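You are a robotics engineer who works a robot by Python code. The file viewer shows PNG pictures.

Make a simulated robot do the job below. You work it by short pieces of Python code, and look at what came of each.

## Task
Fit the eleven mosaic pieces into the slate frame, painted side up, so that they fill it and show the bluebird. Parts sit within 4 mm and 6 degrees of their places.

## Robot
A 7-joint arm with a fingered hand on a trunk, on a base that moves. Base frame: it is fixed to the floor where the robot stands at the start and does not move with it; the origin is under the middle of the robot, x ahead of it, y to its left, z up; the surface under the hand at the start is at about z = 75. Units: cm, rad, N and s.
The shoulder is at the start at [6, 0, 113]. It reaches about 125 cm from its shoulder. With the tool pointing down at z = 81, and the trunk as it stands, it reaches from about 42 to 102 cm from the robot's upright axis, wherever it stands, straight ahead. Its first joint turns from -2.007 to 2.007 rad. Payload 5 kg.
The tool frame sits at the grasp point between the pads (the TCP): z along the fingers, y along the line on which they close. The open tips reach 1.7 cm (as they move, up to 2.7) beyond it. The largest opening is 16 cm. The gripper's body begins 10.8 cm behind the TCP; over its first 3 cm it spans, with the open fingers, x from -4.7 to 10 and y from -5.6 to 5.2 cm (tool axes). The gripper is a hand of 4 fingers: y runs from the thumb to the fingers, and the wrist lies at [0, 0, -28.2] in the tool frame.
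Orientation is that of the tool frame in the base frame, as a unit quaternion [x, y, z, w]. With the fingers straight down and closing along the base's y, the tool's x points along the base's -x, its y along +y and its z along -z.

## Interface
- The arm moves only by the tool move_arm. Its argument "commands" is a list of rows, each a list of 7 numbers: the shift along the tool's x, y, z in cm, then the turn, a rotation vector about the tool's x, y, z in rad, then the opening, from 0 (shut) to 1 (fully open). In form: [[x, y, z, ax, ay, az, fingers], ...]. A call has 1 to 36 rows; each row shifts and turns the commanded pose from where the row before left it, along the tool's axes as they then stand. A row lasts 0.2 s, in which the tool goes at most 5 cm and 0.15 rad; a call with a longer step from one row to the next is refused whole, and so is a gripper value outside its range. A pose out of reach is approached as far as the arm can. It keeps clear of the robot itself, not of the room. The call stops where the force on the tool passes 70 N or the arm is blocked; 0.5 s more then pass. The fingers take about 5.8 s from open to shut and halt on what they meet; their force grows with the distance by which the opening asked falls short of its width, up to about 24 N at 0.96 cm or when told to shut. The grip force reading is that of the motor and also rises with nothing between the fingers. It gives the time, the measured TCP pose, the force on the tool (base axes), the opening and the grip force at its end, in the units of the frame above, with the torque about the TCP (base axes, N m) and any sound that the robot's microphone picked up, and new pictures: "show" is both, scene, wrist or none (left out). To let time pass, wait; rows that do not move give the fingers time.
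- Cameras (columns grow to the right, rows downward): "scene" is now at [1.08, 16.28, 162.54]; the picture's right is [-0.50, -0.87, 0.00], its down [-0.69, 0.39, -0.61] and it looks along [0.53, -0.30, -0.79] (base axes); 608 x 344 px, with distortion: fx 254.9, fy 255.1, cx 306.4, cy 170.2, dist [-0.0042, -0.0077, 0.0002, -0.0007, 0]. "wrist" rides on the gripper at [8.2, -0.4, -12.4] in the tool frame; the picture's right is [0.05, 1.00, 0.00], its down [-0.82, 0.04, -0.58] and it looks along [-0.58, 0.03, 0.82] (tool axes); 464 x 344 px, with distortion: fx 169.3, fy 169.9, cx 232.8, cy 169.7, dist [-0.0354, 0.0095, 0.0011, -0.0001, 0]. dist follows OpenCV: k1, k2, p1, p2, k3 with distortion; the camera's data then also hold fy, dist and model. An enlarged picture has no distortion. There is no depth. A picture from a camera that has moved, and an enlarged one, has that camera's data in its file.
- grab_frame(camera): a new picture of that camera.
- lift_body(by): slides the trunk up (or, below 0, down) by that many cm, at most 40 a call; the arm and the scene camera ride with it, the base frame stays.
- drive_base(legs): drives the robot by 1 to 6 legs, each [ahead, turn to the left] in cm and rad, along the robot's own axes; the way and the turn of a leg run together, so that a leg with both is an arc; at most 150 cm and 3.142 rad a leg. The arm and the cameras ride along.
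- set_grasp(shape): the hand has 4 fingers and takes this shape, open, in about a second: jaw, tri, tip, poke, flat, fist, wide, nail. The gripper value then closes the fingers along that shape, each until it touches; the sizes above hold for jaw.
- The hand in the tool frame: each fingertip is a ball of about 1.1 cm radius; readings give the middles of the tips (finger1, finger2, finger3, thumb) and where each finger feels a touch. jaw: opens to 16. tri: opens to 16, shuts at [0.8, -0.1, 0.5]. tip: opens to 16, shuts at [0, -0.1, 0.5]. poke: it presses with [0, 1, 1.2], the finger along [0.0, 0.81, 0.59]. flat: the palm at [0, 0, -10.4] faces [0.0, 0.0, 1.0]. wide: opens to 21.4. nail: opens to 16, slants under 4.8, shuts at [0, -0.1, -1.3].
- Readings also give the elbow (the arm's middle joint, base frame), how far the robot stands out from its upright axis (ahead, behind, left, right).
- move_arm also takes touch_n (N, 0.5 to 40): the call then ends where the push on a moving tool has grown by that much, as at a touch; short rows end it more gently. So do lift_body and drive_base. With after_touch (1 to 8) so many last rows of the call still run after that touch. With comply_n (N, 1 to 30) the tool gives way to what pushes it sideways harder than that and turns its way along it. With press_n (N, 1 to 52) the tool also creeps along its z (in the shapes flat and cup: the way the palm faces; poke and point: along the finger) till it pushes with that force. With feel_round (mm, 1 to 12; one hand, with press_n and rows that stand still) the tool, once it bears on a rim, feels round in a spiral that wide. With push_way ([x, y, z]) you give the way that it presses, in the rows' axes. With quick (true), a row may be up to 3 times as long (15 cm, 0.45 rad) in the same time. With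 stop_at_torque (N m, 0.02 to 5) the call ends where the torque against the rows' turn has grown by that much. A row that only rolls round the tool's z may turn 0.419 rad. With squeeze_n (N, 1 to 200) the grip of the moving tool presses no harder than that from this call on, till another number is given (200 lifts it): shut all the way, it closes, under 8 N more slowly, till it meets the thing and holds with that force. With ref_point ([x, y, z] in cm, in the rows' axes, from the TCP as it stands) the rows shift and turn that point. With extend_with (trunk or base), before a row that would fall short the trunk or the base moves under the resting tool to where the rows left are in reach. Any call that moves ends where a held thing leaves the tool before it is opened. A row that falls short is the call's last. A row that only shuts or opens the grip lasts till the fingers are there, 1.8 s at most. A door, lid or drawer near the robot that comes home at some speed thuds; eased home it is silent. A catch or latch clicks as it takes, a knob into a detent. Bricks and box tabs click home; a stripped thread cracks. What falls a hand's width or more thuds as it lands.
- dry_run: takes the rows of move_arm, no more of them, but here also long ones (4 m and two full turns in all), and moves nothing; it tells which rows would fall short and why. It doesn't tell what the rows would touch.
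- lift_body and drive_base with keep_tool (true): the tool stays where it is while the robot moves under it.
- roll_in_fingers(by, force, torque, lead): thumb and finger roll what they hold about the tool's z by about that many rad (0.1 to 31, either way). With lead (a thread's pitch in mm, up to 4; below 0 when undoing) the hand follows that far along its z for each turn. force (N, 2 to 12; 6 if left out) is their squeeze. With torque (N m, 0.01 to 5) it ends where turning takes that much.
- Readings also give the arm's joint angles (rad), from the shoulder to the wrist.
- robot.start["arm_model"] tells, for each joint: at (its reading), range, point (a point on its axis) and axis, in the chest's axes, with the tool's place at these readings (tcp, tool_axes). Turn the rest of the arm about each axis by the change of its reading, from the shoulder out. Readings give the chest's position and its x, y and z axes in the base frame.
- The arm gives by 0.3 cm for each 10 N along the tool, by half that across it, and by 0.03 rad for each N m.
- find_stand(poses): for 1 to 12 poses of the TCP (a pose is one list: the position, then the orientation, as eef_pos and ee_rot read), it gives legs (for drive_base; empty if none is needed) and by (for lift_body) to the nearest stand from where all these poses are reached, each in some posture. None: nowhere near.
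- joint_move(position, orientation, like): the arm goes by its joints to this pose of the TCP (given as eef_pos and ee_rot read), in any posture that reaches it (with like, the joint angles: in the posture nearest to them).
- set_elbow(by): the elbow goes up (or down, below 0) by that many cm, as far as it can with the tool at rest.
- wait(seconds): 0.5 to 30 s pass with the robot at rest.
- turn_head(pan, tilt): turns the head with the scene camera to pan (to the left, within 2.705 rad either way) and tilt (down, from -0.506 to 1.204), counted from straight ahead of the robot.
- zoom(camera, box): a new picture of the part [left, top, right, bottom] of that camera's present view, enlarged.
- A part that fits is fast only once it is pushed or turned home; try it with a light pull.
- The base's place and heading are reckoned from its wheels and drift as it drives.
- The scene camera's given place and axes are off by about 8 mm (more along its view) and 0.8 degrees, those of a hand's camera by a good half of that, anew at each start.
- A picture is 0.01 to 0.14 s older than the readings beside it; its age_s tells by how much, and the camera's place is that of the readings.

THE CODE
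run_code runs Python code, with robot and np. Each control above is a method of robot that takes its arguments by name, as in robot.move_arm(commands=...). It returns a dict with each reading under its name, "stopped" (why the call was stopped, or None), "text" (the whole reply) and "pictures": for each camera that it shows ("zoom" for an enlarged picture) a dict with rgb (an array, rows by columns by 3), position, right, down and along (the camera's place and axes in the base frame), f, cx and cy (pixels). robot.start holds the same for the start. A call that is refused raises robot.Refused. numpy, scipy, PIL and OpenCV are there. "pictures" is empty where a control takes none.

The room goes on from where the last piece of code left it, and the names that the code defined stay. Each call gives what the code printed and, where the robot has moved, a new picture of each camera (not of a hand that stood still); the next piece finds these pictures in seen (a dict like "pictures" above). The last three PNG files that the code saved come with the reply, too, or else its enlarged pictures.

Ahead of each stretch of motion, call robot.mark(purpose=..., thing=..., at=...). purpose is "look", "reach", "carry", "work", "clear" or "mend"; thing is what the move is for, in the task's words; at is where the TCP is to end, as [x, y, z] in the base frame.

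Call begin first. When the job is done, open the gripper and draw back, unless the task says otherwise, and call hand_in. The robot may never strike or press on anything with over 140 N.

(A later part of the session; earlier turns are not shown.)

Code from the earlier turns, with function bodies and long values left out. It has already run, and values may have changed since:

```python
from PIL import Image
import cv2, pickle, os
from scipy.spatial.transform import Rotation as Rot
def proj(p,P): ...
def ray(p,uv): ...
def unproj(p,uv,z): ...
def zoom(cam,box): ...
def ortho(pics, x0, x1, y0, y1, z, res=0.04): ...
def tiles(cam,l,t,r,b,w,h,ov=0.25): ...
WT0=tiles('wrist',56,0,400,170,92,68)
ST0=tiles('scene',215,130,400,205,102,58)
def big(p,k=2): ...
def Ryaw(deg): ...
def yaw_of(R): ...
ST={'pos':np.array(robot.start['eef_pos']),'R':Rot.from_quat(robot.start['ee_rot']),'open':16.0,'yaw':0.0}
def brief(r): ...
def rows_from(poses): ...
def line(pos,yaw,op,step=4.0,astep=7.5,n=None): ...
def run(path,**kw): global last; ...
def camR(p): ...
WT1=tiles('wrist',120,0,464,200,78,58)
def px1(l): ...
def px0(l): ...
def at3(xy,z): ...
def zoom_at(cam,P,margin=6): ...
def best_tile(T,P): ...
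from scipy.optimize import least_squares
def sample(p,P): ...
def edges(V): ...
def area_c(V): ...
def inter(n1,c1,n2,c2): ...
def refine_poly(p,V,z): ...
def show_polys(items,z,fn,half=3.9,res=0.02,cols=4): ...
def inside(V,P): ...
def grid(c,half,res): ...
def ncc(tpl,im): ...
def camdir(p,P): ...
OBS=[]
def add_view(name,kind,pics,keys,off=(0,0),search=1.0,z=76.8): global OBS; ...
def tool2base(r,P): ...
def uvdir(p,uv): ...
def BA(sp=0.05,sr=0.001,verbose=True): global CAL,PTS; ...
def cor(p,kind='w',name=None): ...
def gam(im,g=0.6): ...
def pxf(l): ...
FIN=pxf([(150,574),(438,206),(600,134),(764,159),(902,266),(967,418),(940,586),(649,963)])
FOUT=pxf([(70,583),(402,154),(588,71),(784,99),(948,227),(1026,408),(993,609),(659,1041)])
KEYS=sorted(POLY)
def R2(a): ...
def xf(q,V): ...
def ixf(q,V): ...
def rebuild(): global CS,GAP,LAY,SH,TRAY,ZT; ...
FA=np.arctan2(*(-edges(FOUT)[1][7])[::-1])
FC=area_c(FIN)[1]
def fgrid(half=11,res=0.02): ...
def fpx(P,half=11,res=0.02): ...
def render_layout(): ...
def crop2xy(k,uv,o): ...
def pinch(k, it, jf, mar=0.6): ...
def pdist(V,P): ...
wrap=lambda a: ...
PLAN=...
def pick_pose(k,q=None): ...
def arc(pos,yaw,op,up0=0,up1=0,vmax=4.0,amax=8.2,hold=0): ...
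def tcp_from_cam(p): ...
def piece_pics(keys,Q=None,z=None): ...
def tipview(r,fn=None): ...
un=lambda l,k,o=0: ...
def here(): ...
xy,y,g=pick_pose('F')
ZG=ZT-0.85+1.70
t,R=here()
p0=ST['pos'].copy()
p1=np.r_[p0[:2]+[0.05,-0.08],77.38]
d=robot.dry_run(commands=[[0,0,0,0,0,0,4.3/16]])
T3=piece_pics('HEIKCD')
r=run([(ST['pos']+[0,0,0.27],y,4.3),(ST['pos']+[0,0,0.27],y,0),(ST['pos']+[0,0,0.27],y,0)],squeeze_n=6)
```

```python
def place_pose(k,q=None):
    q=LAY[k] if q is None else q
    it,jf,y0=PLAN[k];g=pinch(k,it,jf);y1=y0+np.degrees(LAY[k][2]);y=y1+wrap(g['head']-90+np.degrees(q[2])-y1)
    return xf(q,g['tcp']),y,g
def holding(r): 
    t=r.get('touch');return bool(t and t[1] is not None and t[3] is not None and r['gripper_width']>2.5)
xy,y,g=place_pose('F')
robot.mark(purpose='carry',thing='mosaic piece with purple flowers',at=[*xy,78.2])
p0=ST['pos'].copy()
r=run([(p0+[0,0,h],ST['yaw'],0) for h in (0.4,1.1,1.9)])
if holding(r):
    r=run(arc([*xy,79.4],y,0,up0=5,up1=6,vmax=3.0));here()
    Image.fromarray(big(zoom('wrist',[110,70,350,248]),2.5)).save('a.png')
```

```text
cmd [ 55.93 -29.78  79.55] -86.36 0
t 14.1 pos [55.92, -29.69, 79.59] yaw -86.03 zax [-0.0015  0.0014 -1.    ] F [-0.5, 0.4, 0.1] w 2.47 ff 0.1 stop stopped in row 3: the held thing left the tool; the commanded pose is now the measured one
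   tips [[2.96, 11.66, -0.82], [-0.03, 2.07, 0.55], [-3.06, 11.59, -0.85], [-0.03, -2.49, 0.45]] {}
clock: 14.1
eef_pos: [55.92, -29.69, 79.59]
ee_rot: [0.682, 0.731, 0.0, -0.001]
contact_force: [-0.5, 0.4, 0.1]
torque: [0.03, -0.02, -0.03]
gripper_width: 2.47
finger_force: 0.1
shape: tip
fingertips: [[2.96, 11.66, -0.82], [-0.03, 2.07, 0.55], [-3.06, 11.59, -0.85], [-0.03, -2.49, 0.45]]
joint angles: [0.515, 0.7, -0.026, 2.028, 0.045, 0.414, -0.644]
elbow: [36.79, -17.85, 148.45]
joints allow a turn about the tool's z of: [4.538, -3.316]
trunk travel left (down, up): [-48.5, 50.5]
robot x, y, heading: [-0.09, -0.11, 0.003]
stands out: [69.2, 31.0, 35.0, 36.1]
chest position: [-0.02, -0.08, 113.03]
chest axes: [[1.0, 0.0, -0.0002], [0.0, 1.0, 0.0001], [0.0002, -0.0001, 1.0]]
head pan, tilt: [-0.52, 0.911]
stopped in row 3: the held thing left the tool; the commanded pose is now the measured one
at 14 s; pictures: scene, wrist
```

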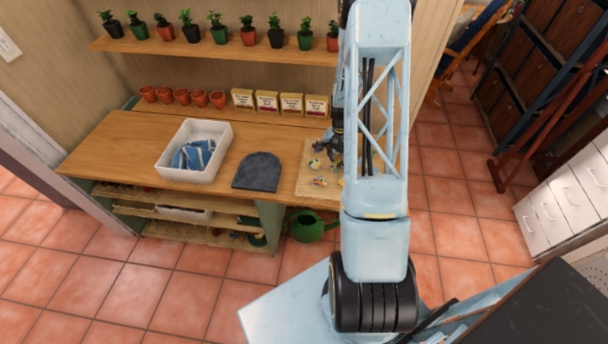

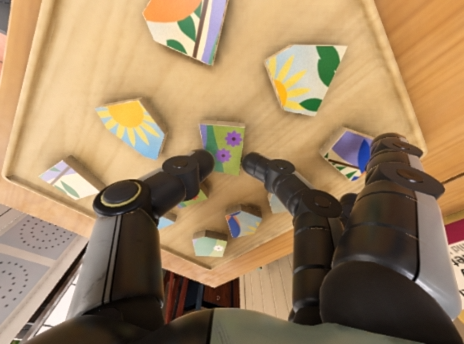

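```python
def sync(r=None):
    t,R=tcp_from_cam(robot.grab_frame(camera='wrist')['pictures']['wrist'])
    ST.update(pos=t,R=R,yaw=ST['yaw']+wrap(yaw_of(R)-ST['yaw']))
sync()
TPL={}
OO=np.arange(-0.12,0.1201,0.01);SS=np.array([-0.04,0,0.04])
def make_tpl(k,p,T):
    R,t=T;V=SH[k];G=grid((0,0),4,0.02);im=np.nan_to_num(sample(p,R.apply(at3(G,0).reshape(-1,3)).reshape(G.shape[:2]+(3,))+t))
    b=cv2.GaussianBlur(im,(0,0),2);gx=-np.gradient(b,axis=0);gy=-np.gradient(b,axis=1)
    xx=(gx*gx).sum(2);yy=(gy*gy).sum(2);xy_=(gx*gy).sum(2);e=np.sqrt(xx+yy);e[inside(V,G)<0.22]=0;P=[];N=[]
    while e.max()>5 and len(P)<250:
        i=np.unravel_index(e.argmax(),e.shape);a=0.5*np.arctan2(2*xy_[i],xx[i]-yy[i]);P.append(G[i]);N.append([np.cos(a),np.sin(a)])
        e[max(i[0]-7,0):i[0]+8,max(i[1]-7,0):i[1]+8]=0
    P=np.array(P).reshape(-1,2);N=np.array(N).reshape(-1,2)
    TPL[k]=dict(P=P,N=N,prof=profiles(p,T,P,N,OO) if len(P) else None,im=im)
def profiles(p,T,P,N,oo):
    R,t=T;Tn=np.c_[-N[:,1],N[:,0]]
    Q=P[:,None,None,:]+SS[None,:,None,None]*Tn[:,None,None,:]+oo[None,None,:,None]*N[:,None,None,:]
    return sample(p,R.apply(at3(Q,0).reshape(-1,3)).reshape(Q.shape[:-1]+(3,))+t).mean(1)
def T_of(q,z): return Rot.from_euler('z',q[2]),np.r_[q[:2],z]
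def q_of(T): M=T[0].as_matrix();return np.r_[T[1][:2],np.arctan2(M[1,0]-M[0,1],M[0,0]+M[1,1])]
def tex_obs(k,p,T,rng):
    d=TPL[k]
    if d['prof'] is None: return np.zeros((0,2)),np.zeros((0,2)),np.zeros(0)
    m=int(rng/0.01);oo=np.arange(-12-m,13+m)*0.01;c=np.nan_to_num(profiles(p,T,d['P'],d['N'],oo))
    w=np.lib.stride_tricks.sliding_window_view(c,25,axis=1);w=w-w.mean(-1,keepdims=True);a=d['prof'].transpose(0,2,1);a=a-a.mean(-1,keepdims=True)
    na=np.linalg.norm(a,axis=(1,2))[:,None];nw=np.linalg.norm(w,axis=(2,3))
    s=np.einsum('nmco,nco->nm',w,a)/(nw+0.03*na)/na;j=s.argmax(1);ok=(s.max(1)>0.86)&(j>0)&(j<2*m);i=np.where(ok)[0];j=j[ok]
    off=(j-m+(s[i,j-1]-s[i,j+1])/2/(s[i,j-1]-2*s[i,j]+s[i,j+1]-1e-9))*0.01
    return d['P'][ok],d['N'][ok],off
def edge_pts(V,step=0.12,m=0.2):
    t,n,L=edges(V);P=[];N=[];I=[]
    for i in range(len(V)):
        for s in np.arange(m,L[i]-m+1e-6,step):P.append(V[i]+s*t[i]);N.append(n[i]);I.append(i)
    return np.array(P),np.array(N),np.array(I)
def edge_obs(P,N,p,T,rng,mind=14):
    oo=np.arange(-rng-0.06,rng+0.001,0.005);c=profiles(p,T,P,N,oo);ok=np.isfinite(c).all((1,2));c=np.nan_to_num(c)
    d=np.linalg.norm(c-c[:,:10].mean(1,keepdims=True),axis=2);mx=d.max(1);j=(d>0.5*mx[:,None]).argmax(1)
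    ok&=(mx>mind)&(j>11);return P[ok],N[ok],oo[j][ok],ok
def solve_pose(p,T,obs,mode,fs=0.015):
    P,N,off,W=[np.concatenate(a) for a in zip(*obs)];R,t=T
    rays=R.apply(at3(P+N*off[:,None],0))+t-p['position']
    def mk(x):
        x=np.r_[x,np.zeros(6-len(x))];return Rot.from_rotvec([x[4],x[5],x[2]])*R,t+[x[0],x[1],x[3]]
    def res(x):
        R2_,t2=mk(x);o=R2_.inv().apply(p['position']-t2);d=R2_.inv().apply(rays);X=o[:2]-d[:,:2]*(o[2]/d[:,2])[:,None]
        return ((X-P)*N).sum(1)
    x=np.zeros(mode)
    for sc in (4*fs,2*fs,fs,fs):
        e=res(x);w=W/np.sqrt(1+(e/sc)**2) if sc<4*fs else W
        x=least_squares(lambda x:np.r_[w*res(x),x*0.01],x,loss='soft_l1',f_scale=sc).x
    e=res(x);return mk(x),np.median(np.abs(e))
def coarse(k,p,T,rng=1.0,angs=range(-12,13,2)):
    R,t=T;G=grid((0,0),4,0.04);tp=TPL[k]['im'][::2,::2].copy();m=(inside(SH[k],G)>(-0.15 if k=='J' else 0)).astype(np.float32);best=None
    for a in angs:
        Ra=R*Rot.from_euler('z',a,degrees=True);G2=grid((0,0),4+rng,0.04)
        im=np.nan_to_num(sample(p,Ra.apply(at3(G2,0).reshape(-1,3)).reshape(G2.shape[:2]+(3,))+t))
        s=np.nan_to_num(cv2.matchTemplate(im,tp,cv2.TM_CCOEFF_NORMED,mask=np.dstack([m]*3)),posinf=0,neginf=0);i,j=np.unravel_index(s.argmax(),s.shape)
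        if best is None or s[i,j]>best[0]:best=(s[i,j],(Ra,t+Ra.apply([-(i-(s.shape[0]-1)/2)*.04,-(j-(s.shape[1]-1)/2)*.04,0])))
    return best[1]
def locate(k,p,T,mode=3,co=True,verbose=True):
    if co:T=coarse(k,p,T)
    for rng in (0.3,0.15,0.08,0.06):
        a=tex_obs(k,p,T,rng);b=edge_obs(*edge_pts(SH[k])[:2],p,T,min(rng,0.2))[:3]
        T,e=solve_pose(p,T,[(*a,np.ones(len(a[0]))),(*b,np.full(len(b[0]),0.4))],mode)
    q=q_of(T);zx=T[0].as_matrix()[:,2]
    if verbose:print('  ',k,'at',T[1].round(3),'ang %.2f'%np.degrees(q[2]),'tilt',np.degrees(zx[:2]).round(1),'n %d/%d,%d'%(len(a[0]),len(TPL[k]['P']),len(b[0])),'res %.3f'%e)
    return T
def draw(p,polys,k=2,g=1):
    im=gam(big(p,k),g)
    for V,T,col in polys:
        uv,_=proj(p,T[0].apply(at3(V,0))+T[1]);cv2.polylines(im,[(((uv+.5)*k-.5)*16).round().astype(np.int32)],True,col,1,cv2.LINE_AA,4)
    return im
for k in KEYS: make_tpl(k,CS[k],T_of(TRAY[k],ZT))
ims=[]
for k in 'FEAH':
    p=cor(piece_pics(k)[0]);Tk=locate(k,p,T_of(TRAY[k],ZT),6);Tk=locate(k,p,T_of(TRAY[k],ZT),3);ims.append(draw(p,[(SH[k],Tk,(255,0,0))],1.5))
Image.fromarray(np.vstack([np.hstack(ims[:2]),np.hstack(ims[2:])])).save('a.png')
Image.fromarray(big(zoom('wrist',[150,110,320,236]),2.5)).save('b.png')
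Image.fromarray(big(zoom('scene',[290,115,392,173]),2)).save('c.png')
```

```text
F at [ 55.144 -29.727  76.975] ang 2.27 tilt [-0.2 -0.2] n 91/112,98 res 0.002
   F at [ 55.144 -29.739  76.955] ang 2.26 tilt [0. 0.] n 91/112,98 res 0.003
   E at [ 61.008 -22.675  76.944] ang 0.06 tilt [-0. -0.] n 129/129,136 res 0.002
   E at [ 61.004 -22.674  76.955] ang 0.07 tilt [0. 0.] n 129/129,135 res 0.003
   A at [ 68.807 -28.859  76.989] ang 0.00 tilt [0.3 0.1] n 138/140,134 res 0.005
   A at [ 68.838 -28.878  76.955] ang 0.05 tilt [0. 0.] n 138/140,137 res 0.005
   H at [ 52.055 -19.736  76.982] ang 0.00 tilt [-0.3 -0.1] n 98/136,79 res 0.001
   H at [ 52.05  -19.734  76.955] ang 0.02 tilt [0. 0.] n 98/136,79 res 0.001
at 15 s; pictures: a.png, b.png, c.png
```

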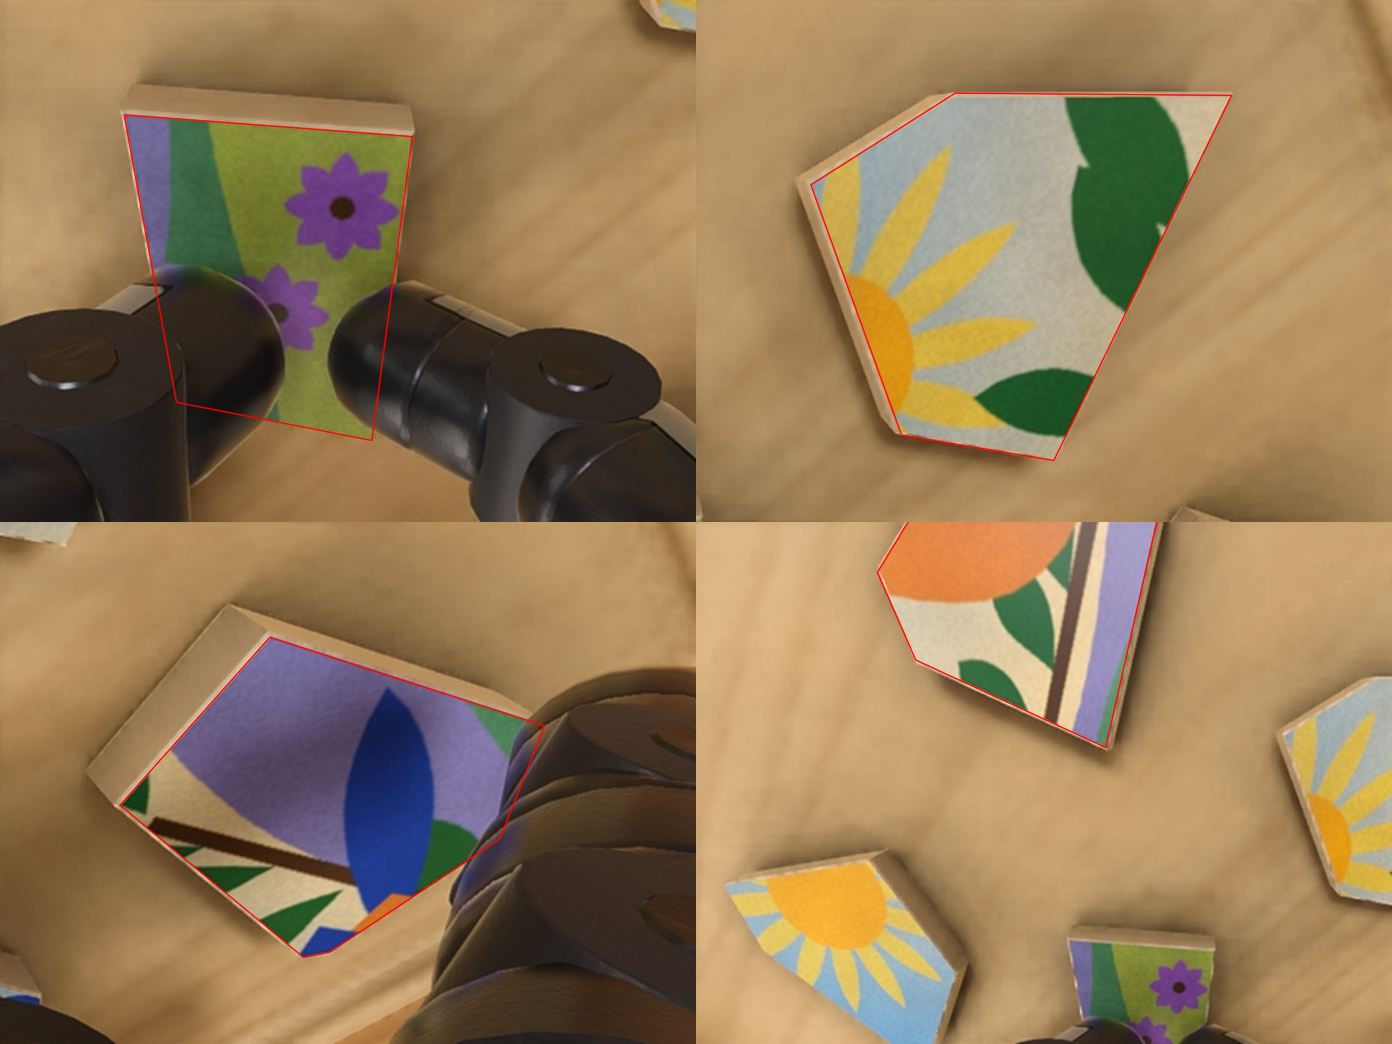

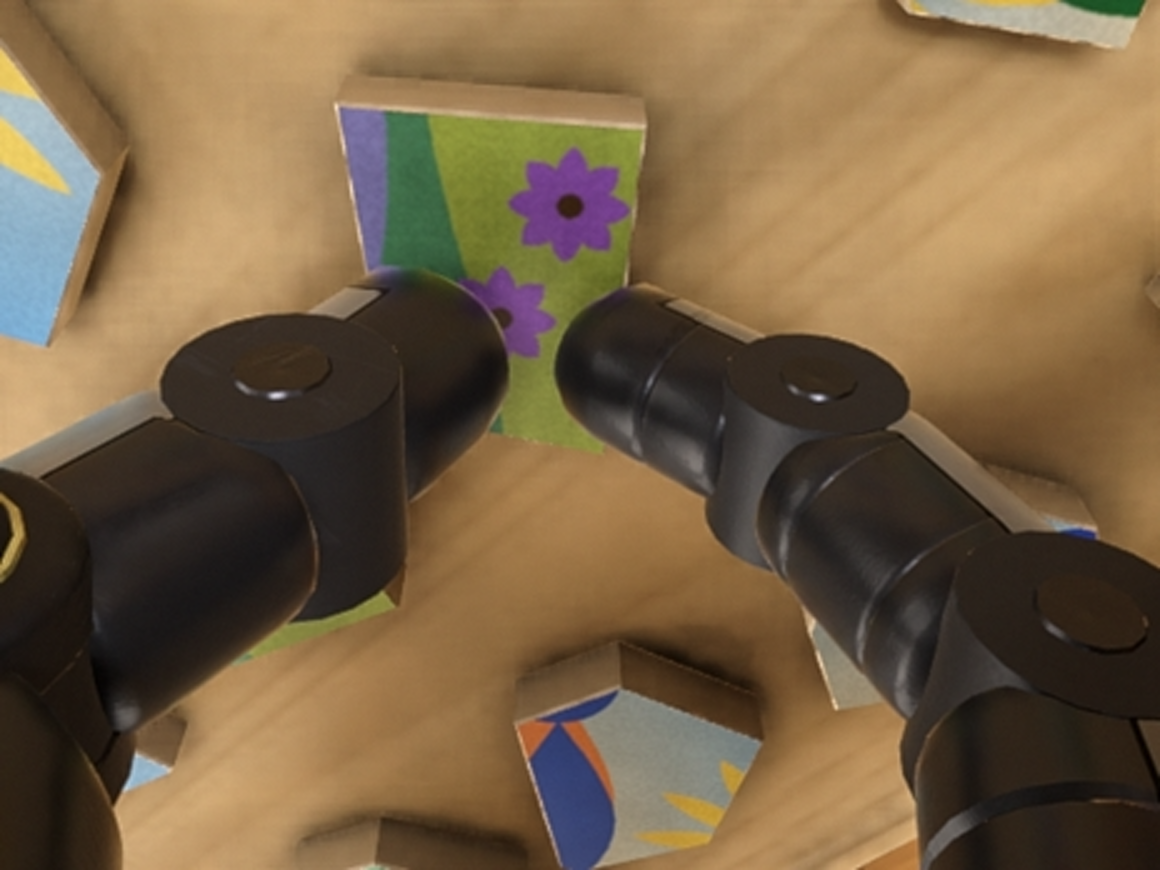

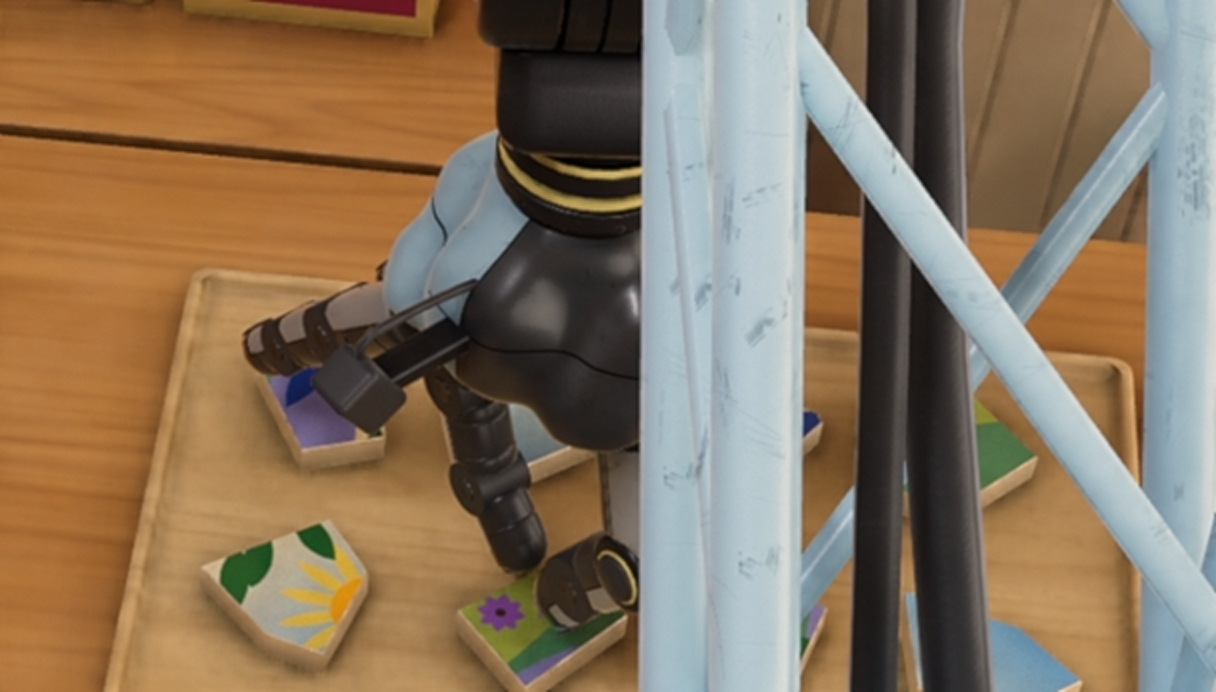

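```python
t,R=here()
c=t+R.apply([0,1.3,0.6])
ps=cor(zoom_at('scene',c),'s');pw=cor(zoom_at('wrist',at3(xf(TRAY['F'],SH['F']),ZT),margin=14))
qF=np.array([55.144,-29.739,np.radians(2.26)])
Tw=locate('F',pw,T_of(qF,ZT));Ts=locate('F',ps,T_of(qF,ZT));locate('E',ps,T_of(TRAY['E'],ZT))
ps['position']=ps['position']+Tw[1]-Ts[1]
def facing(p,c,half=2.5,res=0.007):
    d=c-p['position'];d/=np.linalg.norm(d);a=np.cross(p['down'],d);a/=np.linalg.norm(a);b=np.cross(d,a)
    s=np.arange(-half,half,res);U,V=np.meshgrid(s,s);im=gam(np.nan_to_num(sample(p,c+U[...,None]*a+V[...,None]*b)).clip(0,255),0.6)
    for th in np.linspace(0,6.28,40): cv2.circle(im,(int(round((half+1.05*np.cos(th))/res)),int(round((half+1.05*np.sin(th))/res))),1,(0,255,0),-1)
    return im,(a,b,d)
i1,b1=facing(pw,c);i2,b2=facing(ps,c);Image.fromarray(np.hstack([i1,i2])).save('a.png');print(b1,b2,i1.shape)
```

```text
cam-tcp [ 55.817 -29.738  79.756] err [0. 0. 0.] yaw err 0.00 zax [-0.0005  0.0004]
   F at [ 55.144 -29.739  76.955] ang 2.27 tilt [0. 0.] n 91/112,99 res 0.004
   F at [ 55.138 -29.591  76.955] ang 2.39 tilt [0. 0.] n 52/112,110 res 0.010
   E at [ 60.999 -22.518  76.955] ang 0.18 tilt [0. 0.] n 124/129,134 res 0.015
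(array([0.98697002, 0.1507339 , 0.0562981 ]), array([ 0.09626503, -0.83351701,  0.54404268]), array([ 0.1289311 , -0.53153428, -0.8371667 ])) (array([-0.55373789, -0.8292481 ,  0.07564347]), array([-0.66017688,  0.38183721, -0.64681283]), array([ 0.50748482, -0.40810284, -0.75888815])) (715, 715, 3)
at 15 s; pictures: a.png
```

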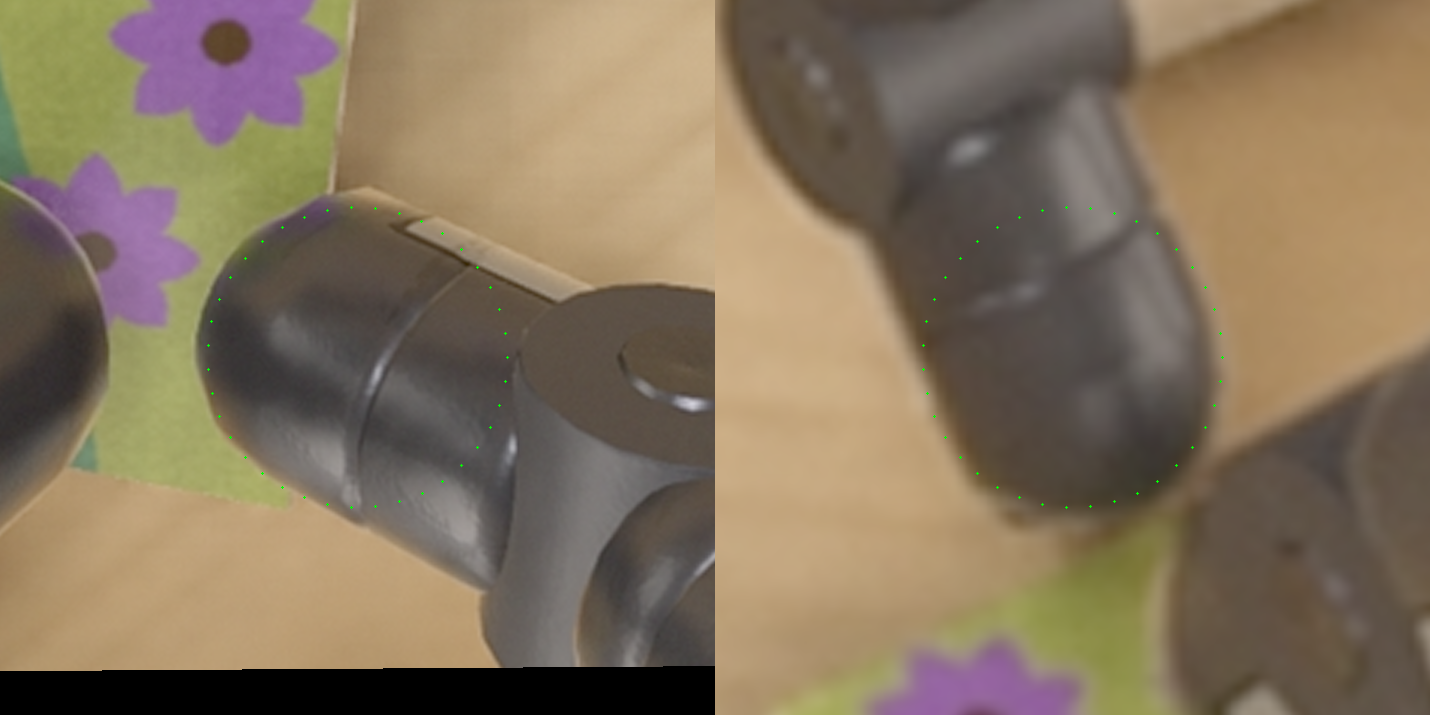

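```python
OBS=[o for o in OBS];TRAYNOW={k:TRAY[k].copy() for k in KEYS};TRAYNOW['F']=q_of(Tw)
xy,y,g=pick_pose('F',TRAYNOW['F']);op=g['w']+1.1
robot.mark(purpose='mend',thing='mosaic piece with purple flowers',at=[*xy,77.42])
path=line([*xy,79.2],y,op,n=8)+[(np.r_[xy,z],y,op) for z in (78.7,78.2,77.85,77.6,77.45,77.33)]
r=run(path,touch_n=2);t,R=here()
if r['stopped']: ST['pos'][2]=t[2]
def look(k,T,mode=3,co=True,margin=14):
    p=cor(zoom_at('wrist',T[0].apply(at3(SH[k],0))+T[1],margin=margin));return locate(k,p,T,mode,co),p
for k in 'EF': look(k,T_of(TRAYNOW[k],ZT),4)
```

```text
cmd [ 55.2  -29.82  77.33] -84.1 4.835133975249291
t 18.1 pos [55.4, -29.68, 77.57] yaw -84.09 zax [-1.0e-04  2.8e-03 -1.0e+00] F [-1.3, 0.2, 1.2] w 4.71 ff 0.1 stop stopped in row 14: the force on the tool changed by as much as was asked; the commanded pose now lies on the row's line, as far along as the tool got
   tips [[2.95, 12.5, -1.47], [0.0, 3.35, 0.63], [-3.0, 12.51, -1.45], [0.03, -3.66, 0.42]] {'touch': [None, [-0.18, 3.4, 1.89], None, None]}
clock: 18.1
eef_pos: [55.4, -29.68, 77.57]
ee_rot: [0.67, 0.743, 0.001, -0.001]
contact_force: [-1.3, 0.2, 1.2]
torque: [0.0, 0.0, 0.0]
gripper_width: 4.71
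finger_force: 0.1
shape: tip
fingertips: [[2.95, 12.5, -1.47], [0.0, 3.35, 0.63], [-3.0, 12.51, -1.45], [0.03, -3.66, 0.42]]
touch: [-, [-0.18, 3.4, 1.89], -, -]
joint angles: [0.529, 0.737, -0.016, 2.033, 0.031, 0.374, -0.674]
elbow: [37.52, -18.75, 146.91]
joints allow a turn about the tool's z of: [4.712, -3.316]
trunk travel left (down, up): [-48.5, 50.5]
robot x, y, heading: [-0.09, -0.11, 0.003]
stands out: [69.6, 31.0, 35.0, 36.1]
chest position: [-0.03, -0.08, 113.04]
chest axes: [[1.0, 0.0, -0.0001], [0.0, 1.0, 0.0001], [0.0001, -0.0001, 1.0]]
head pan, tilt: [-0.52, 0.911]
stopped in row 14: the force on the tool changed by as much as was asked; the commanded pose now lies on the row's line, as far along as the tool got
   cam-tcp [ 55.315 -29.737  77.45 ] err [0.12 0.08 0.12] yaw err 0.11 zax [-0.0001  0.0013]
   E at [ 61.066 -22.627  76.847] ang 0.05 tilt [0. 0.] n 129/129,134 res 0.003
   F at [ 55.2   -29.68   76.872] ang 2.25 tilt [0. 0.] n 112/112,140 res 0.003
at 18 s; pictures: scene, wrist, 179_zoom.png, 181_zoom.png
```

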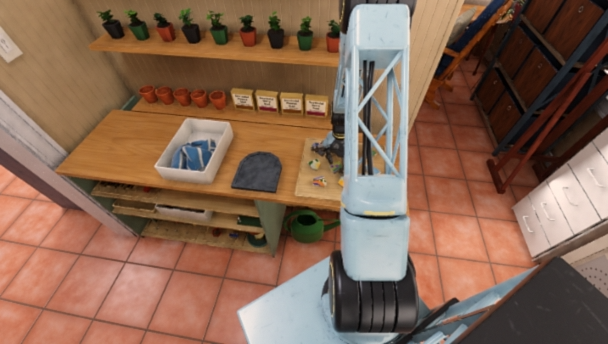

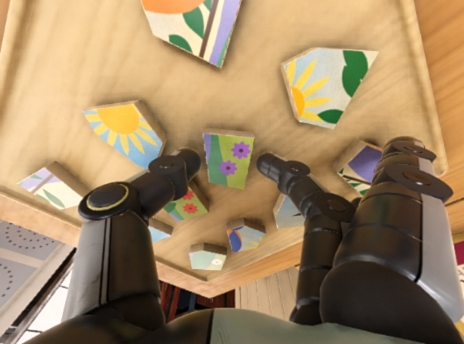

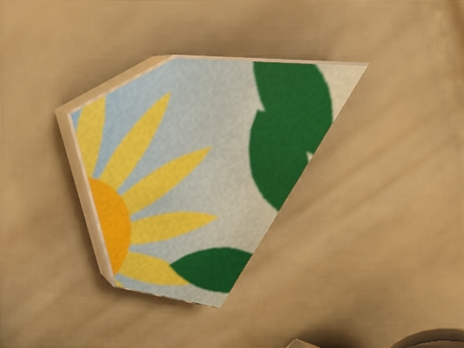

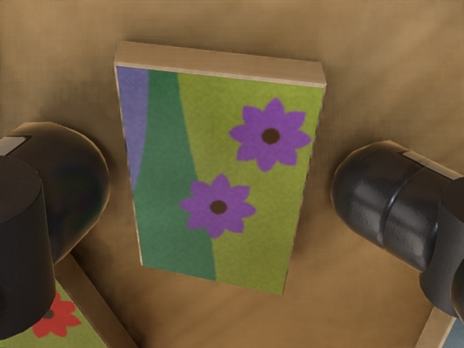

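```python
def inhand(k,T0=None,co=True):
    p=robot.grab_frame(camera='wrist')['pictures']['wrist'];t,R=tcp_from_cam(p)
    if T0 is None:
        Rr,tr=REL[k];T0=(R*Rr,t+R.apply(tr))
    T,p=look(k,T0,6,co,margin=16)
    REL[k]=(R.inv()*T[0],R.inv().apply(T[1]-t));nz=REL[k][0].as_matrix()[:,2]
    print('   in hand',REL[k][1].round(3),'tilt(tool x,y)',np.degrees(nz[:2]).round(1));return T,p
REL={}
inhand('F',T_of(TRAYNOW['F'],ZT))
r=run([(ST['pos'],y,op)]*2+[(ST['pos'],y,0)]*2,squeeze_n=4,press_n=3);t,R=here();print(r.get('mean force'))
inhand('F')
if holding(r):
    ST['pos'][2]=t[2];p0=ST['pos'].copy()
    robot.mark(purpose='carry',thing='mosaic piece with purple flowers',at=[*place_pose('F')[0],78.3])
    r=run([(p0+[0,0,h],y,0) for h in (0.3,0.75)]);here();print(r['text']);T,p=inhand('F');Image.fromarray(draw(p,[(SH['F'],T,(255,0,0))])).save('a.png')
```

```text
F at [ 55.2   -29.673  76.88 ] ang 2.26 tilt [-0.1 -0.1] n 112/112,140 res 0.002
   in hand [ 0.075 -0.108  0.57 ] tilt(tool x,y) [-0.1 -0.1]
cmd [ 55.2  -29.82  77.45] -84.1 0
t 20.2 pos [55.38, -29.69, 77.53] yaw -84.09 zax [-0.0015  0.0013 -1.    ] F [-1.2, -0.7, 2.7] w 3.53 ff 3.6 stop None
   tips [[3.02, 10.78, -0.17], [-0.05, 2.66, 0.56], [-2.94, 10.73, -0.17], [0.01, -3.1, 0.45]] {'touch': [None, [0.01, 1.93, 0.64], None, [-0.04, -2.59, 1.11]]}
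   cam-tcp [ 55.272 -29.717  77.461] err [0.076 0.101 0.011] yaw err 0.10 zax [-0.0011 -0.0003]
[-0.73, -0.13, 2.47]
   F at [ 55.162 -29.646  76.929] ang 2.20 tilt [ 0. -0.] n 111/112,132 res 0.002
   in hand [ 0.082 -0.101  0.533] tilt(tool x,y) [-0.  -0.1]
cmd [ 55.2  -29.82  78.21] -84.1 0
t 21.1 pos [55.27, -29.64, 78.07] yaw -84.09 zax [-1.0e-04  2.8e-03 -1.0e+00] F [0.5, 0.3, -1.0] w 3.47 ff 4.0 stop None
   tips [[3.03, 10.48, -0.13], [-0.05, 2.66, 0.56], [-3.01, 10.48, -0.06], [0.01, -3.1, 0.45]] {'touch': [None, [0.09, 1.78, 0.55], None, [0.07, -2.01, 0.64]]}
   cam-tcp [ 55.332 -29.678  78.013] err [ 0.137  0.14  -0.198] yaw err 0.16 zax [0.0015 0.0011]
clock: 21.1
eef_pos: [55.27, -29.64, 78.07]
ee_rot: [0.67, 0.743, 0.001, -0.001]
contact_force: [0.5, 0.3, -1.0]
torque: [0.0, 0.01, 0.01]
gripper_width: 3.47
finger_force: 4.0
shape: tip
fingertips: [[3.03, 10.48, -0.13], [-0.05, 2.66, 0.56], [-3.01, 10.48, -0.06], [0.01, -3.1, 0.45]]
touch: [-, [0.09, 1.78, 0.55], -, [0.07, -2.01, 0.64]]
joint angles: [0.529, 0.726, -0.016, 2.035, 0.03, 0.382, -0.672]
elbow: [37.43, -18.21, 147.33]
joints allow a turn about the tool's z of: [4.712, -3.316]
trunk travel left (down, up): [-48.5, 50.5]
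robot x, y, heading: [-0.09, -0.11, 0.003]
stands out: [67.5, 31.0, 35.0, 36.1]
chest position: [-0.04, -0.08, 113.03]
chest axes: [[1.0, 0.0, 0.0], [0.0, 1.0, 0.0001], [0.0, -0.0001, 1.0]]
head pan, tilt: [-0.52, 0.911]
   F at [ 55.234 -29.606  77.473] ang 2.27 tilt [-0.3 -0.1] n 111/112,132 res 0.002
   in hand [ 0.082 -0.091  0.54 ] tilt(tool x,y) [-0.  -0.2]
at 21 s; pictures: scene, wrist, a.png
```

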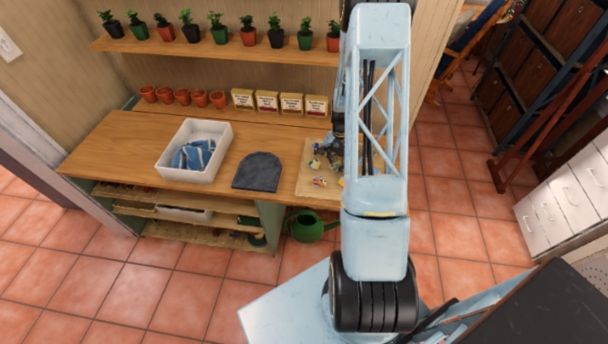

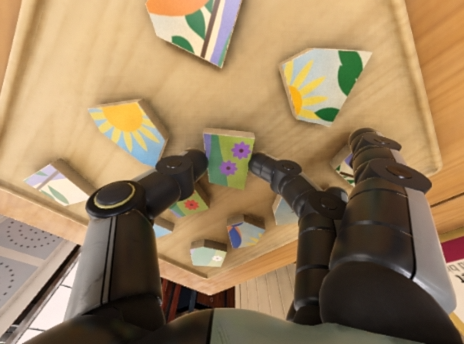

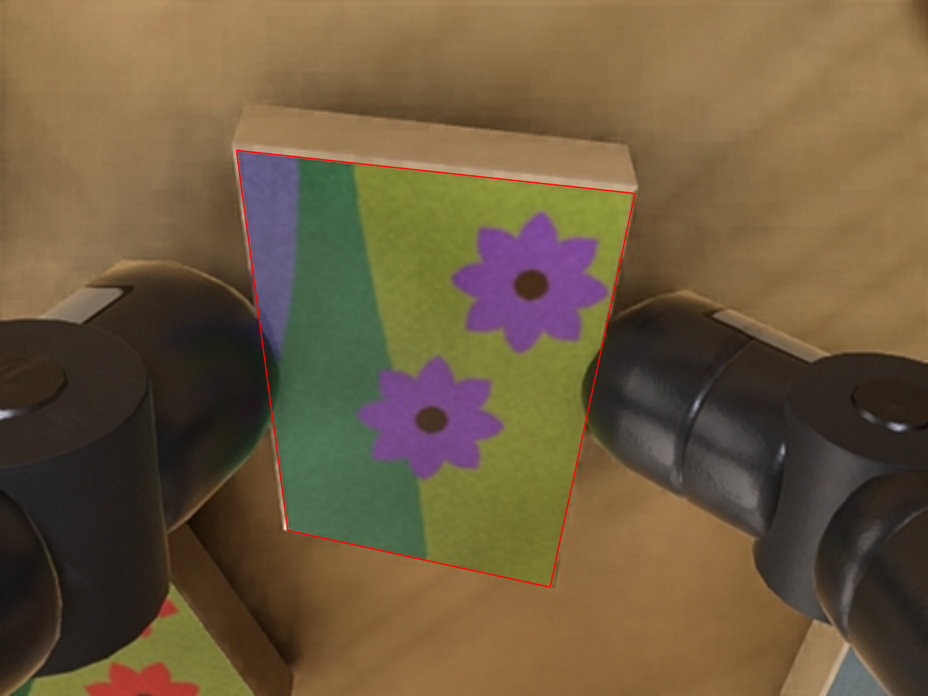

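```python
def tcp_for(k,q,ztop):
    # TCP position and yaw that bring the held piece to planar pose q
    y0=place_pose(k,q)[1];Rr,tr=REL[k];a=q_of((Ryaw(y0)*Rr,np.zeros(3)))[2]
    y=y0+wrap(np.degrees(q[2]-a));return np.r_[q[:2],ztop]-Ryaw(y).apply(tr),y
pos,y=tcp_for('F',LAY['F'],78.5)
r=run(arc(pos,y,0,up0=7,up1=7,vmax=3.0));here()
T,p=inhand('F')
WT4=tiles('wrist',0,0,464,260,116,86)
Image.fromarray(gam(ortho([cor(p) for p in WT4],55,83,-13,15,76.6,0.025))).save('a.png')
```

```text
cmd [62.1  -0.22 79.04] 56.41 0
t 25.5 pos [62.3, 0.0, 78.98] yaw 56.21 zax [-9.0e-04  1.8e-03 -1.0e+00] F [0.0, 0.3, 0.2] w 3.47 ff 4.2 stop None
   tips [[3.03, 10.48, -0.13], [-0.05, 2.66, 0.56], [-3.01, 10.48, -0.06], [0.01, -3.1, 0.45]] {'touch': [None, [0.07, 1.78, 0.59], None, [0.15, -1.97, 0.69]]}
   cam-tcp [62.349  0.125 79.006] err [ 0.25   0.343 -0.034] yaw err 0.02 zax [-0.0002  0.0009]
   F at [6.2377e+01 5.0000e-03 7.8471e+01] ang 142.66 tilt [ 0.2 -0.3] n 111/112,131 res 0.005
   in hand [ 0.085 -0.09   0.534] tilt(tool x,y) [ 0.1 -0.3]
at 25 s; pictures: scene, wrist, a.png
```

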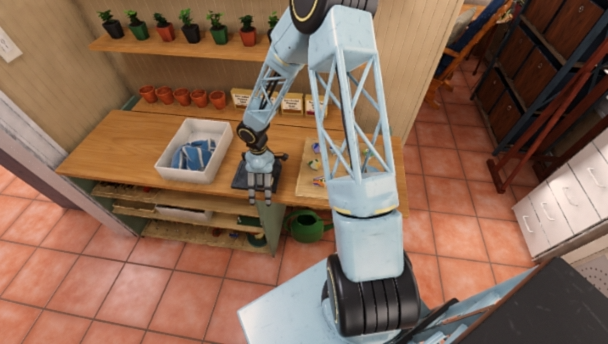

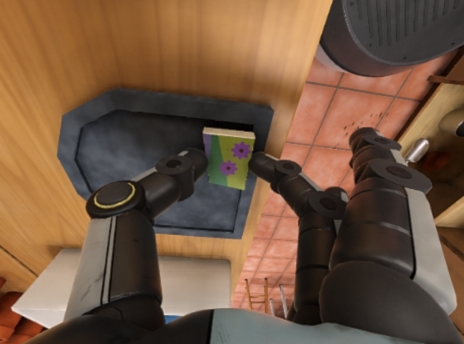

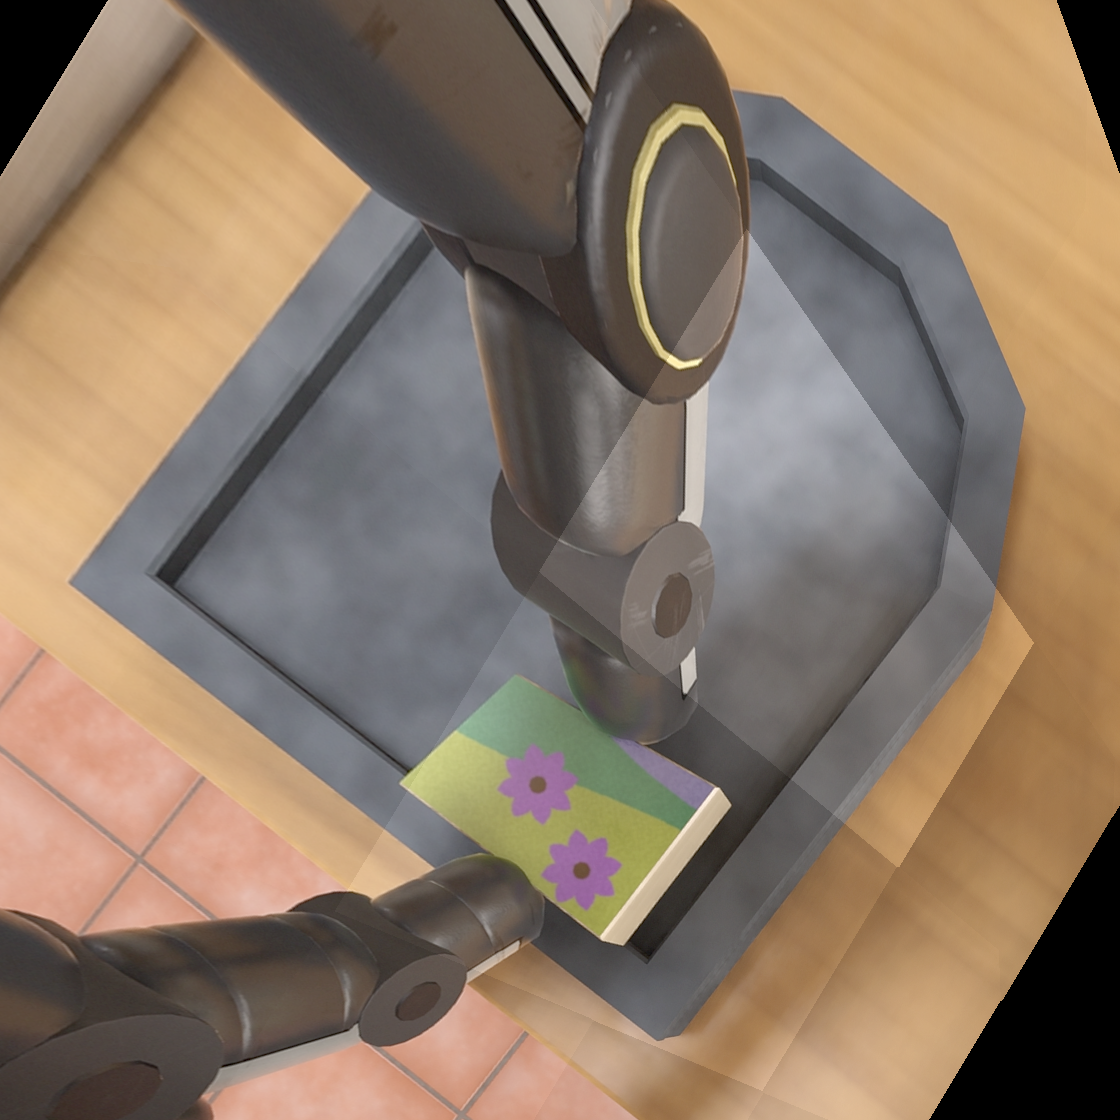

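```python
FQ0=np.r_[FC,FA];FI=ixf(FQ0,FIN);FO=ixf(FQ0,FOUT);ZR=76.6
def frame_obs(pics,T,rng):
    P1,N1,I1=edge_pts(FI,0.15,0.3);P2,N2,I2=edge_pts(FO,0.15,0.3);P=np.r_[P1,P2];N=np.r_[-N1,N2];I=np.r_[I1,I2+8]
    W=T[0].apply(at3(P,0))+T[1];M=[]
    for p in pics:
        uv,d=proj(p,W);h,w=p['rgb'].shape[:2];M.append(np.where(d>0,np.minimum(np.minimum(uv[:,0],w-1-uv[:,0]),np.minimum(uv[:,1],h-1-uv[:,1])),-1))
    M=np.array(M);b=M.argmax(0);out=[]
    for i,p in enumerate(pics):
        s=(b==i)&(M[i]>3)
        if s.sum()<2:continue
        c=np.nan_to_num(profiles(p,T,P[s],N[s],np.arange(-0.7,-0.3,0.04)));m=c.mean(1)
        good=(m[:,2]>=m[:,0]*0.93)&(c.std(1).max(1)<7)&(m.max(1)<190)
        if good.sum()<2:continue
        s[np.where(s)[0][~good]]=False
        a=edge_obs(P[s],N[s],p,T,rng,mind=9);out.append((a[0],a[1],a[2],I[s][a[3]]))
    return [np.concatenate(a) for a in zip(*out)]
def locate_frame(pics,T,mode=4,verbose=True):
    for rng in (0.35,0.2,0.12,0.08):
        P,N,off,I=frame_obs(pics,T,rng);T,e=solve_pose(pics[0],T,[(P,N,off,np.ones(len(P)))],mode,fs=0.02)
    P,N,off,I=frame_obs(pics,T,0.1)
    per={int(i):(round(float(np.median(off[I==i])),3),int((I==i).sum())) for i in np.unique(I) if (I==i).sum()>4}
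    if verbose:print('   frame',T[1].round(3),'ang %.2f'%np.degrees(q_of(T)[2]),'tilt',np.degrees(T[0].as_matrix()[:2,2]).round(2),'n',len(P),'res %.3f'%e)
    if verbose>1:print('    ',per)
    return T,(P,N,off,I)
V0=[cor(p,'w','w0') for p in WT0];V1=[cor(p,'w','w1') for p in WT1];V4=[cor(p) for p in WT4];VS=[cor(p,'s','s0') for p in ST0]
for it in range(3):
    ob=[];print('iter',it)
    for V_,md in ((V0,3),(V1,3),(V4,6),(VS,3)):
        Tf,o=locate_frame(V_,T_of(FQ0,ZR),md,verbose=2 if it==2 else 1)
        ob.append(o+(np.full(len(o[0]),0.3 if V_ is VS else 1.),))
    P,N,off,I,Wt=[np.concatenate(a) for a in zip(*ob)];new=[]
    for V_,o,sg in ((FI,0,-1),(FO,8,1)):
        t_,n_,L_=edges(V_);ln=[]
        for i in range(8):
            s=I==i+o;u=(P[s]-V_[i])@t_[i]-L_[i]/2
            f=least_squares(lambda a:np.r_[Wt[s]*(a[0]+a[1]*u-sg*off[s]),a[1]],[0,0],loss='cauchy',f_scale=0.02).x
            nn=n_[i]-f[1]*t_[i];nn/=np.linalg.norm(nn);ln.append((nn,nn@(V_[i]+t_[i]*L_[i]/2+f[0]*n_[i])))
        new.append(np.array([inter(*ln[i-1],*ln[i]) for i in range(8)]))
    FI,FO=new
print(FI.round(2).tolist(),FO.round(2).tolist())
Tf,_=locate_frame(V4,T_of(FQ0,ZR),6)
ims=[]
for v in (FI[0],FI[7]):
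    p=cor(zoom_at('wrist',Tf[0].apply(at3(v,0))+Tf[1]));ims.append(draw(p,[(FI,Tf,(255,0,0)),(FO,Tf,(255,0,0))],1.6,0.6))
Image.fromarray(np.hstack(ims)).save('a.png')
```

```text
iter 0
   frame [ 7.0116e+01 -7.2000e-02  7.6600e+01] ang -37.91 tilt [ 0. -0.] n 726 res 0.017
   frame [ 7.0197e+01 -2.0000e-03  7.6600e+01] ang -38.18 tilt [ 0. -0.] n 293 res 0.010
   frame [7.0191e+01 3.7000e-02 7.6635e+01] ang -37.92 tilt [-0.11  0.  ] n 578 res 0.008
   frame [70.204 -0.117 76.6  ] ang -37.97 tilt [ 0. -0.] n 817 res 0.015
iter 1
   frame [ 7.0119e+01 -7.4000e-02  7.6600e+01] ang -37.93 tilt [ 0. -0.] n 727 res 0.006
   frame [ 7.0202e+01 -3.0000e-03  7.6600e+01] ang -38.05 tilt [ 0. -0.] n 295 res 0.000
   frame [7.0174e+01 3.8000e-02 7.6651e+01] ang -37.90 tilt [-0.06  0.06] n 575 res 0.006
   frame [70.203 -0.116 76.6  ] ang -37.95 tilt [ 0. -0.] n 818 res 0.014
iter 2
   frame [ 7.0119e+01 -7.3000e-02  7.6600e+01] ang -37.94 tilt [ 0. -0.] n 727 res 0.005
     {0: (-0.01, 33), 1: (0.005, 21), 2: (0.0, 24), 3: (-0.02, 26), 4: (-0.025, 24), 5: (0.005, 25), 6: (0.0, 76), 7: (0.0, 101), 8: (-0.01, 42), 9: (0.0, 26), 10: (-0.005, 30), 11: (-0.025, 31), 12: (-0.01, 30), 13: (-0.005, 30), 14: (0.0, 87), 15: (0.0, 121)}
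   frame [ 7.0205e+01 -6.0000e-03  7.6600e+01] ang -38.02 tilt [ 0. -0.] n 295 res 0.000
     {3: (0.005, 26), 4: (0.005, 24), 5: (0.005, 25), 6: (0.0, 57), 11: (0.0, 31), 12: (0.005, 30), 13: (0.0, 30), 14: (0.0, 69)}
   frame [7.0171e+01 3.9000e-02 7.6653e+01] ang -37.89 tilt [-0.08  0.08] n 572 res 0.005
     {0: (0.02, 73), 3: (0.055, 26), 4: (0.075, 24), 5: (-0.01, 25), 6: (0.005, 41), 7: (0.0, 59), 8: (0.005, 82), 10: (0.03, 5), 11: (0.005, 31), 12: (0.0, 30), 13: (0.0, 30), 14: (-0.005, 44), 15: (0.0, 101)}
   frame [70.2   -0.118 76.6  ] ang -37.94 tilt [ 0. -0.] n 817 res 0.011
     {0: (-0.08, 76), 1: (-0.017, 24), 2: (0.015, 24), 3: (0.028, 26), 4: (0.05, 24), 5: (0.015, 25), 6: (-0.015, 76), 7: (0.005, 95), 8: (0.01, 87), 9: (0.015, 31), 10: (0.005, 30), 11: (-0.01, 31), 12: (-0.01, 30), 13: (0.0, 30), 14: (0.015, 87), 15: (-0.005, 121)}
[[-8.15, 7.8], [3.8, 7.79], [7.44, 5.82], [9.44, 2.22], [9.45, -2.25], [7.45, -5.86], [3.74, -7.88], [-8.15, -7.89]] [[-9.51, 9.36], [4.01, 9.41], [8.51, 6.99], [10.95, 2.65], [10.96, -2.5], [8.56, -6.84], [4.12, -9.24], [-9.51, -9.26]]
   frame [7.0170e+01 3.9000e-02 7.6655e+01] ang -37.89 tilt [-0.08  0.1 ] n 573 res 0.004
at 25 s; pictures: a.png
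```

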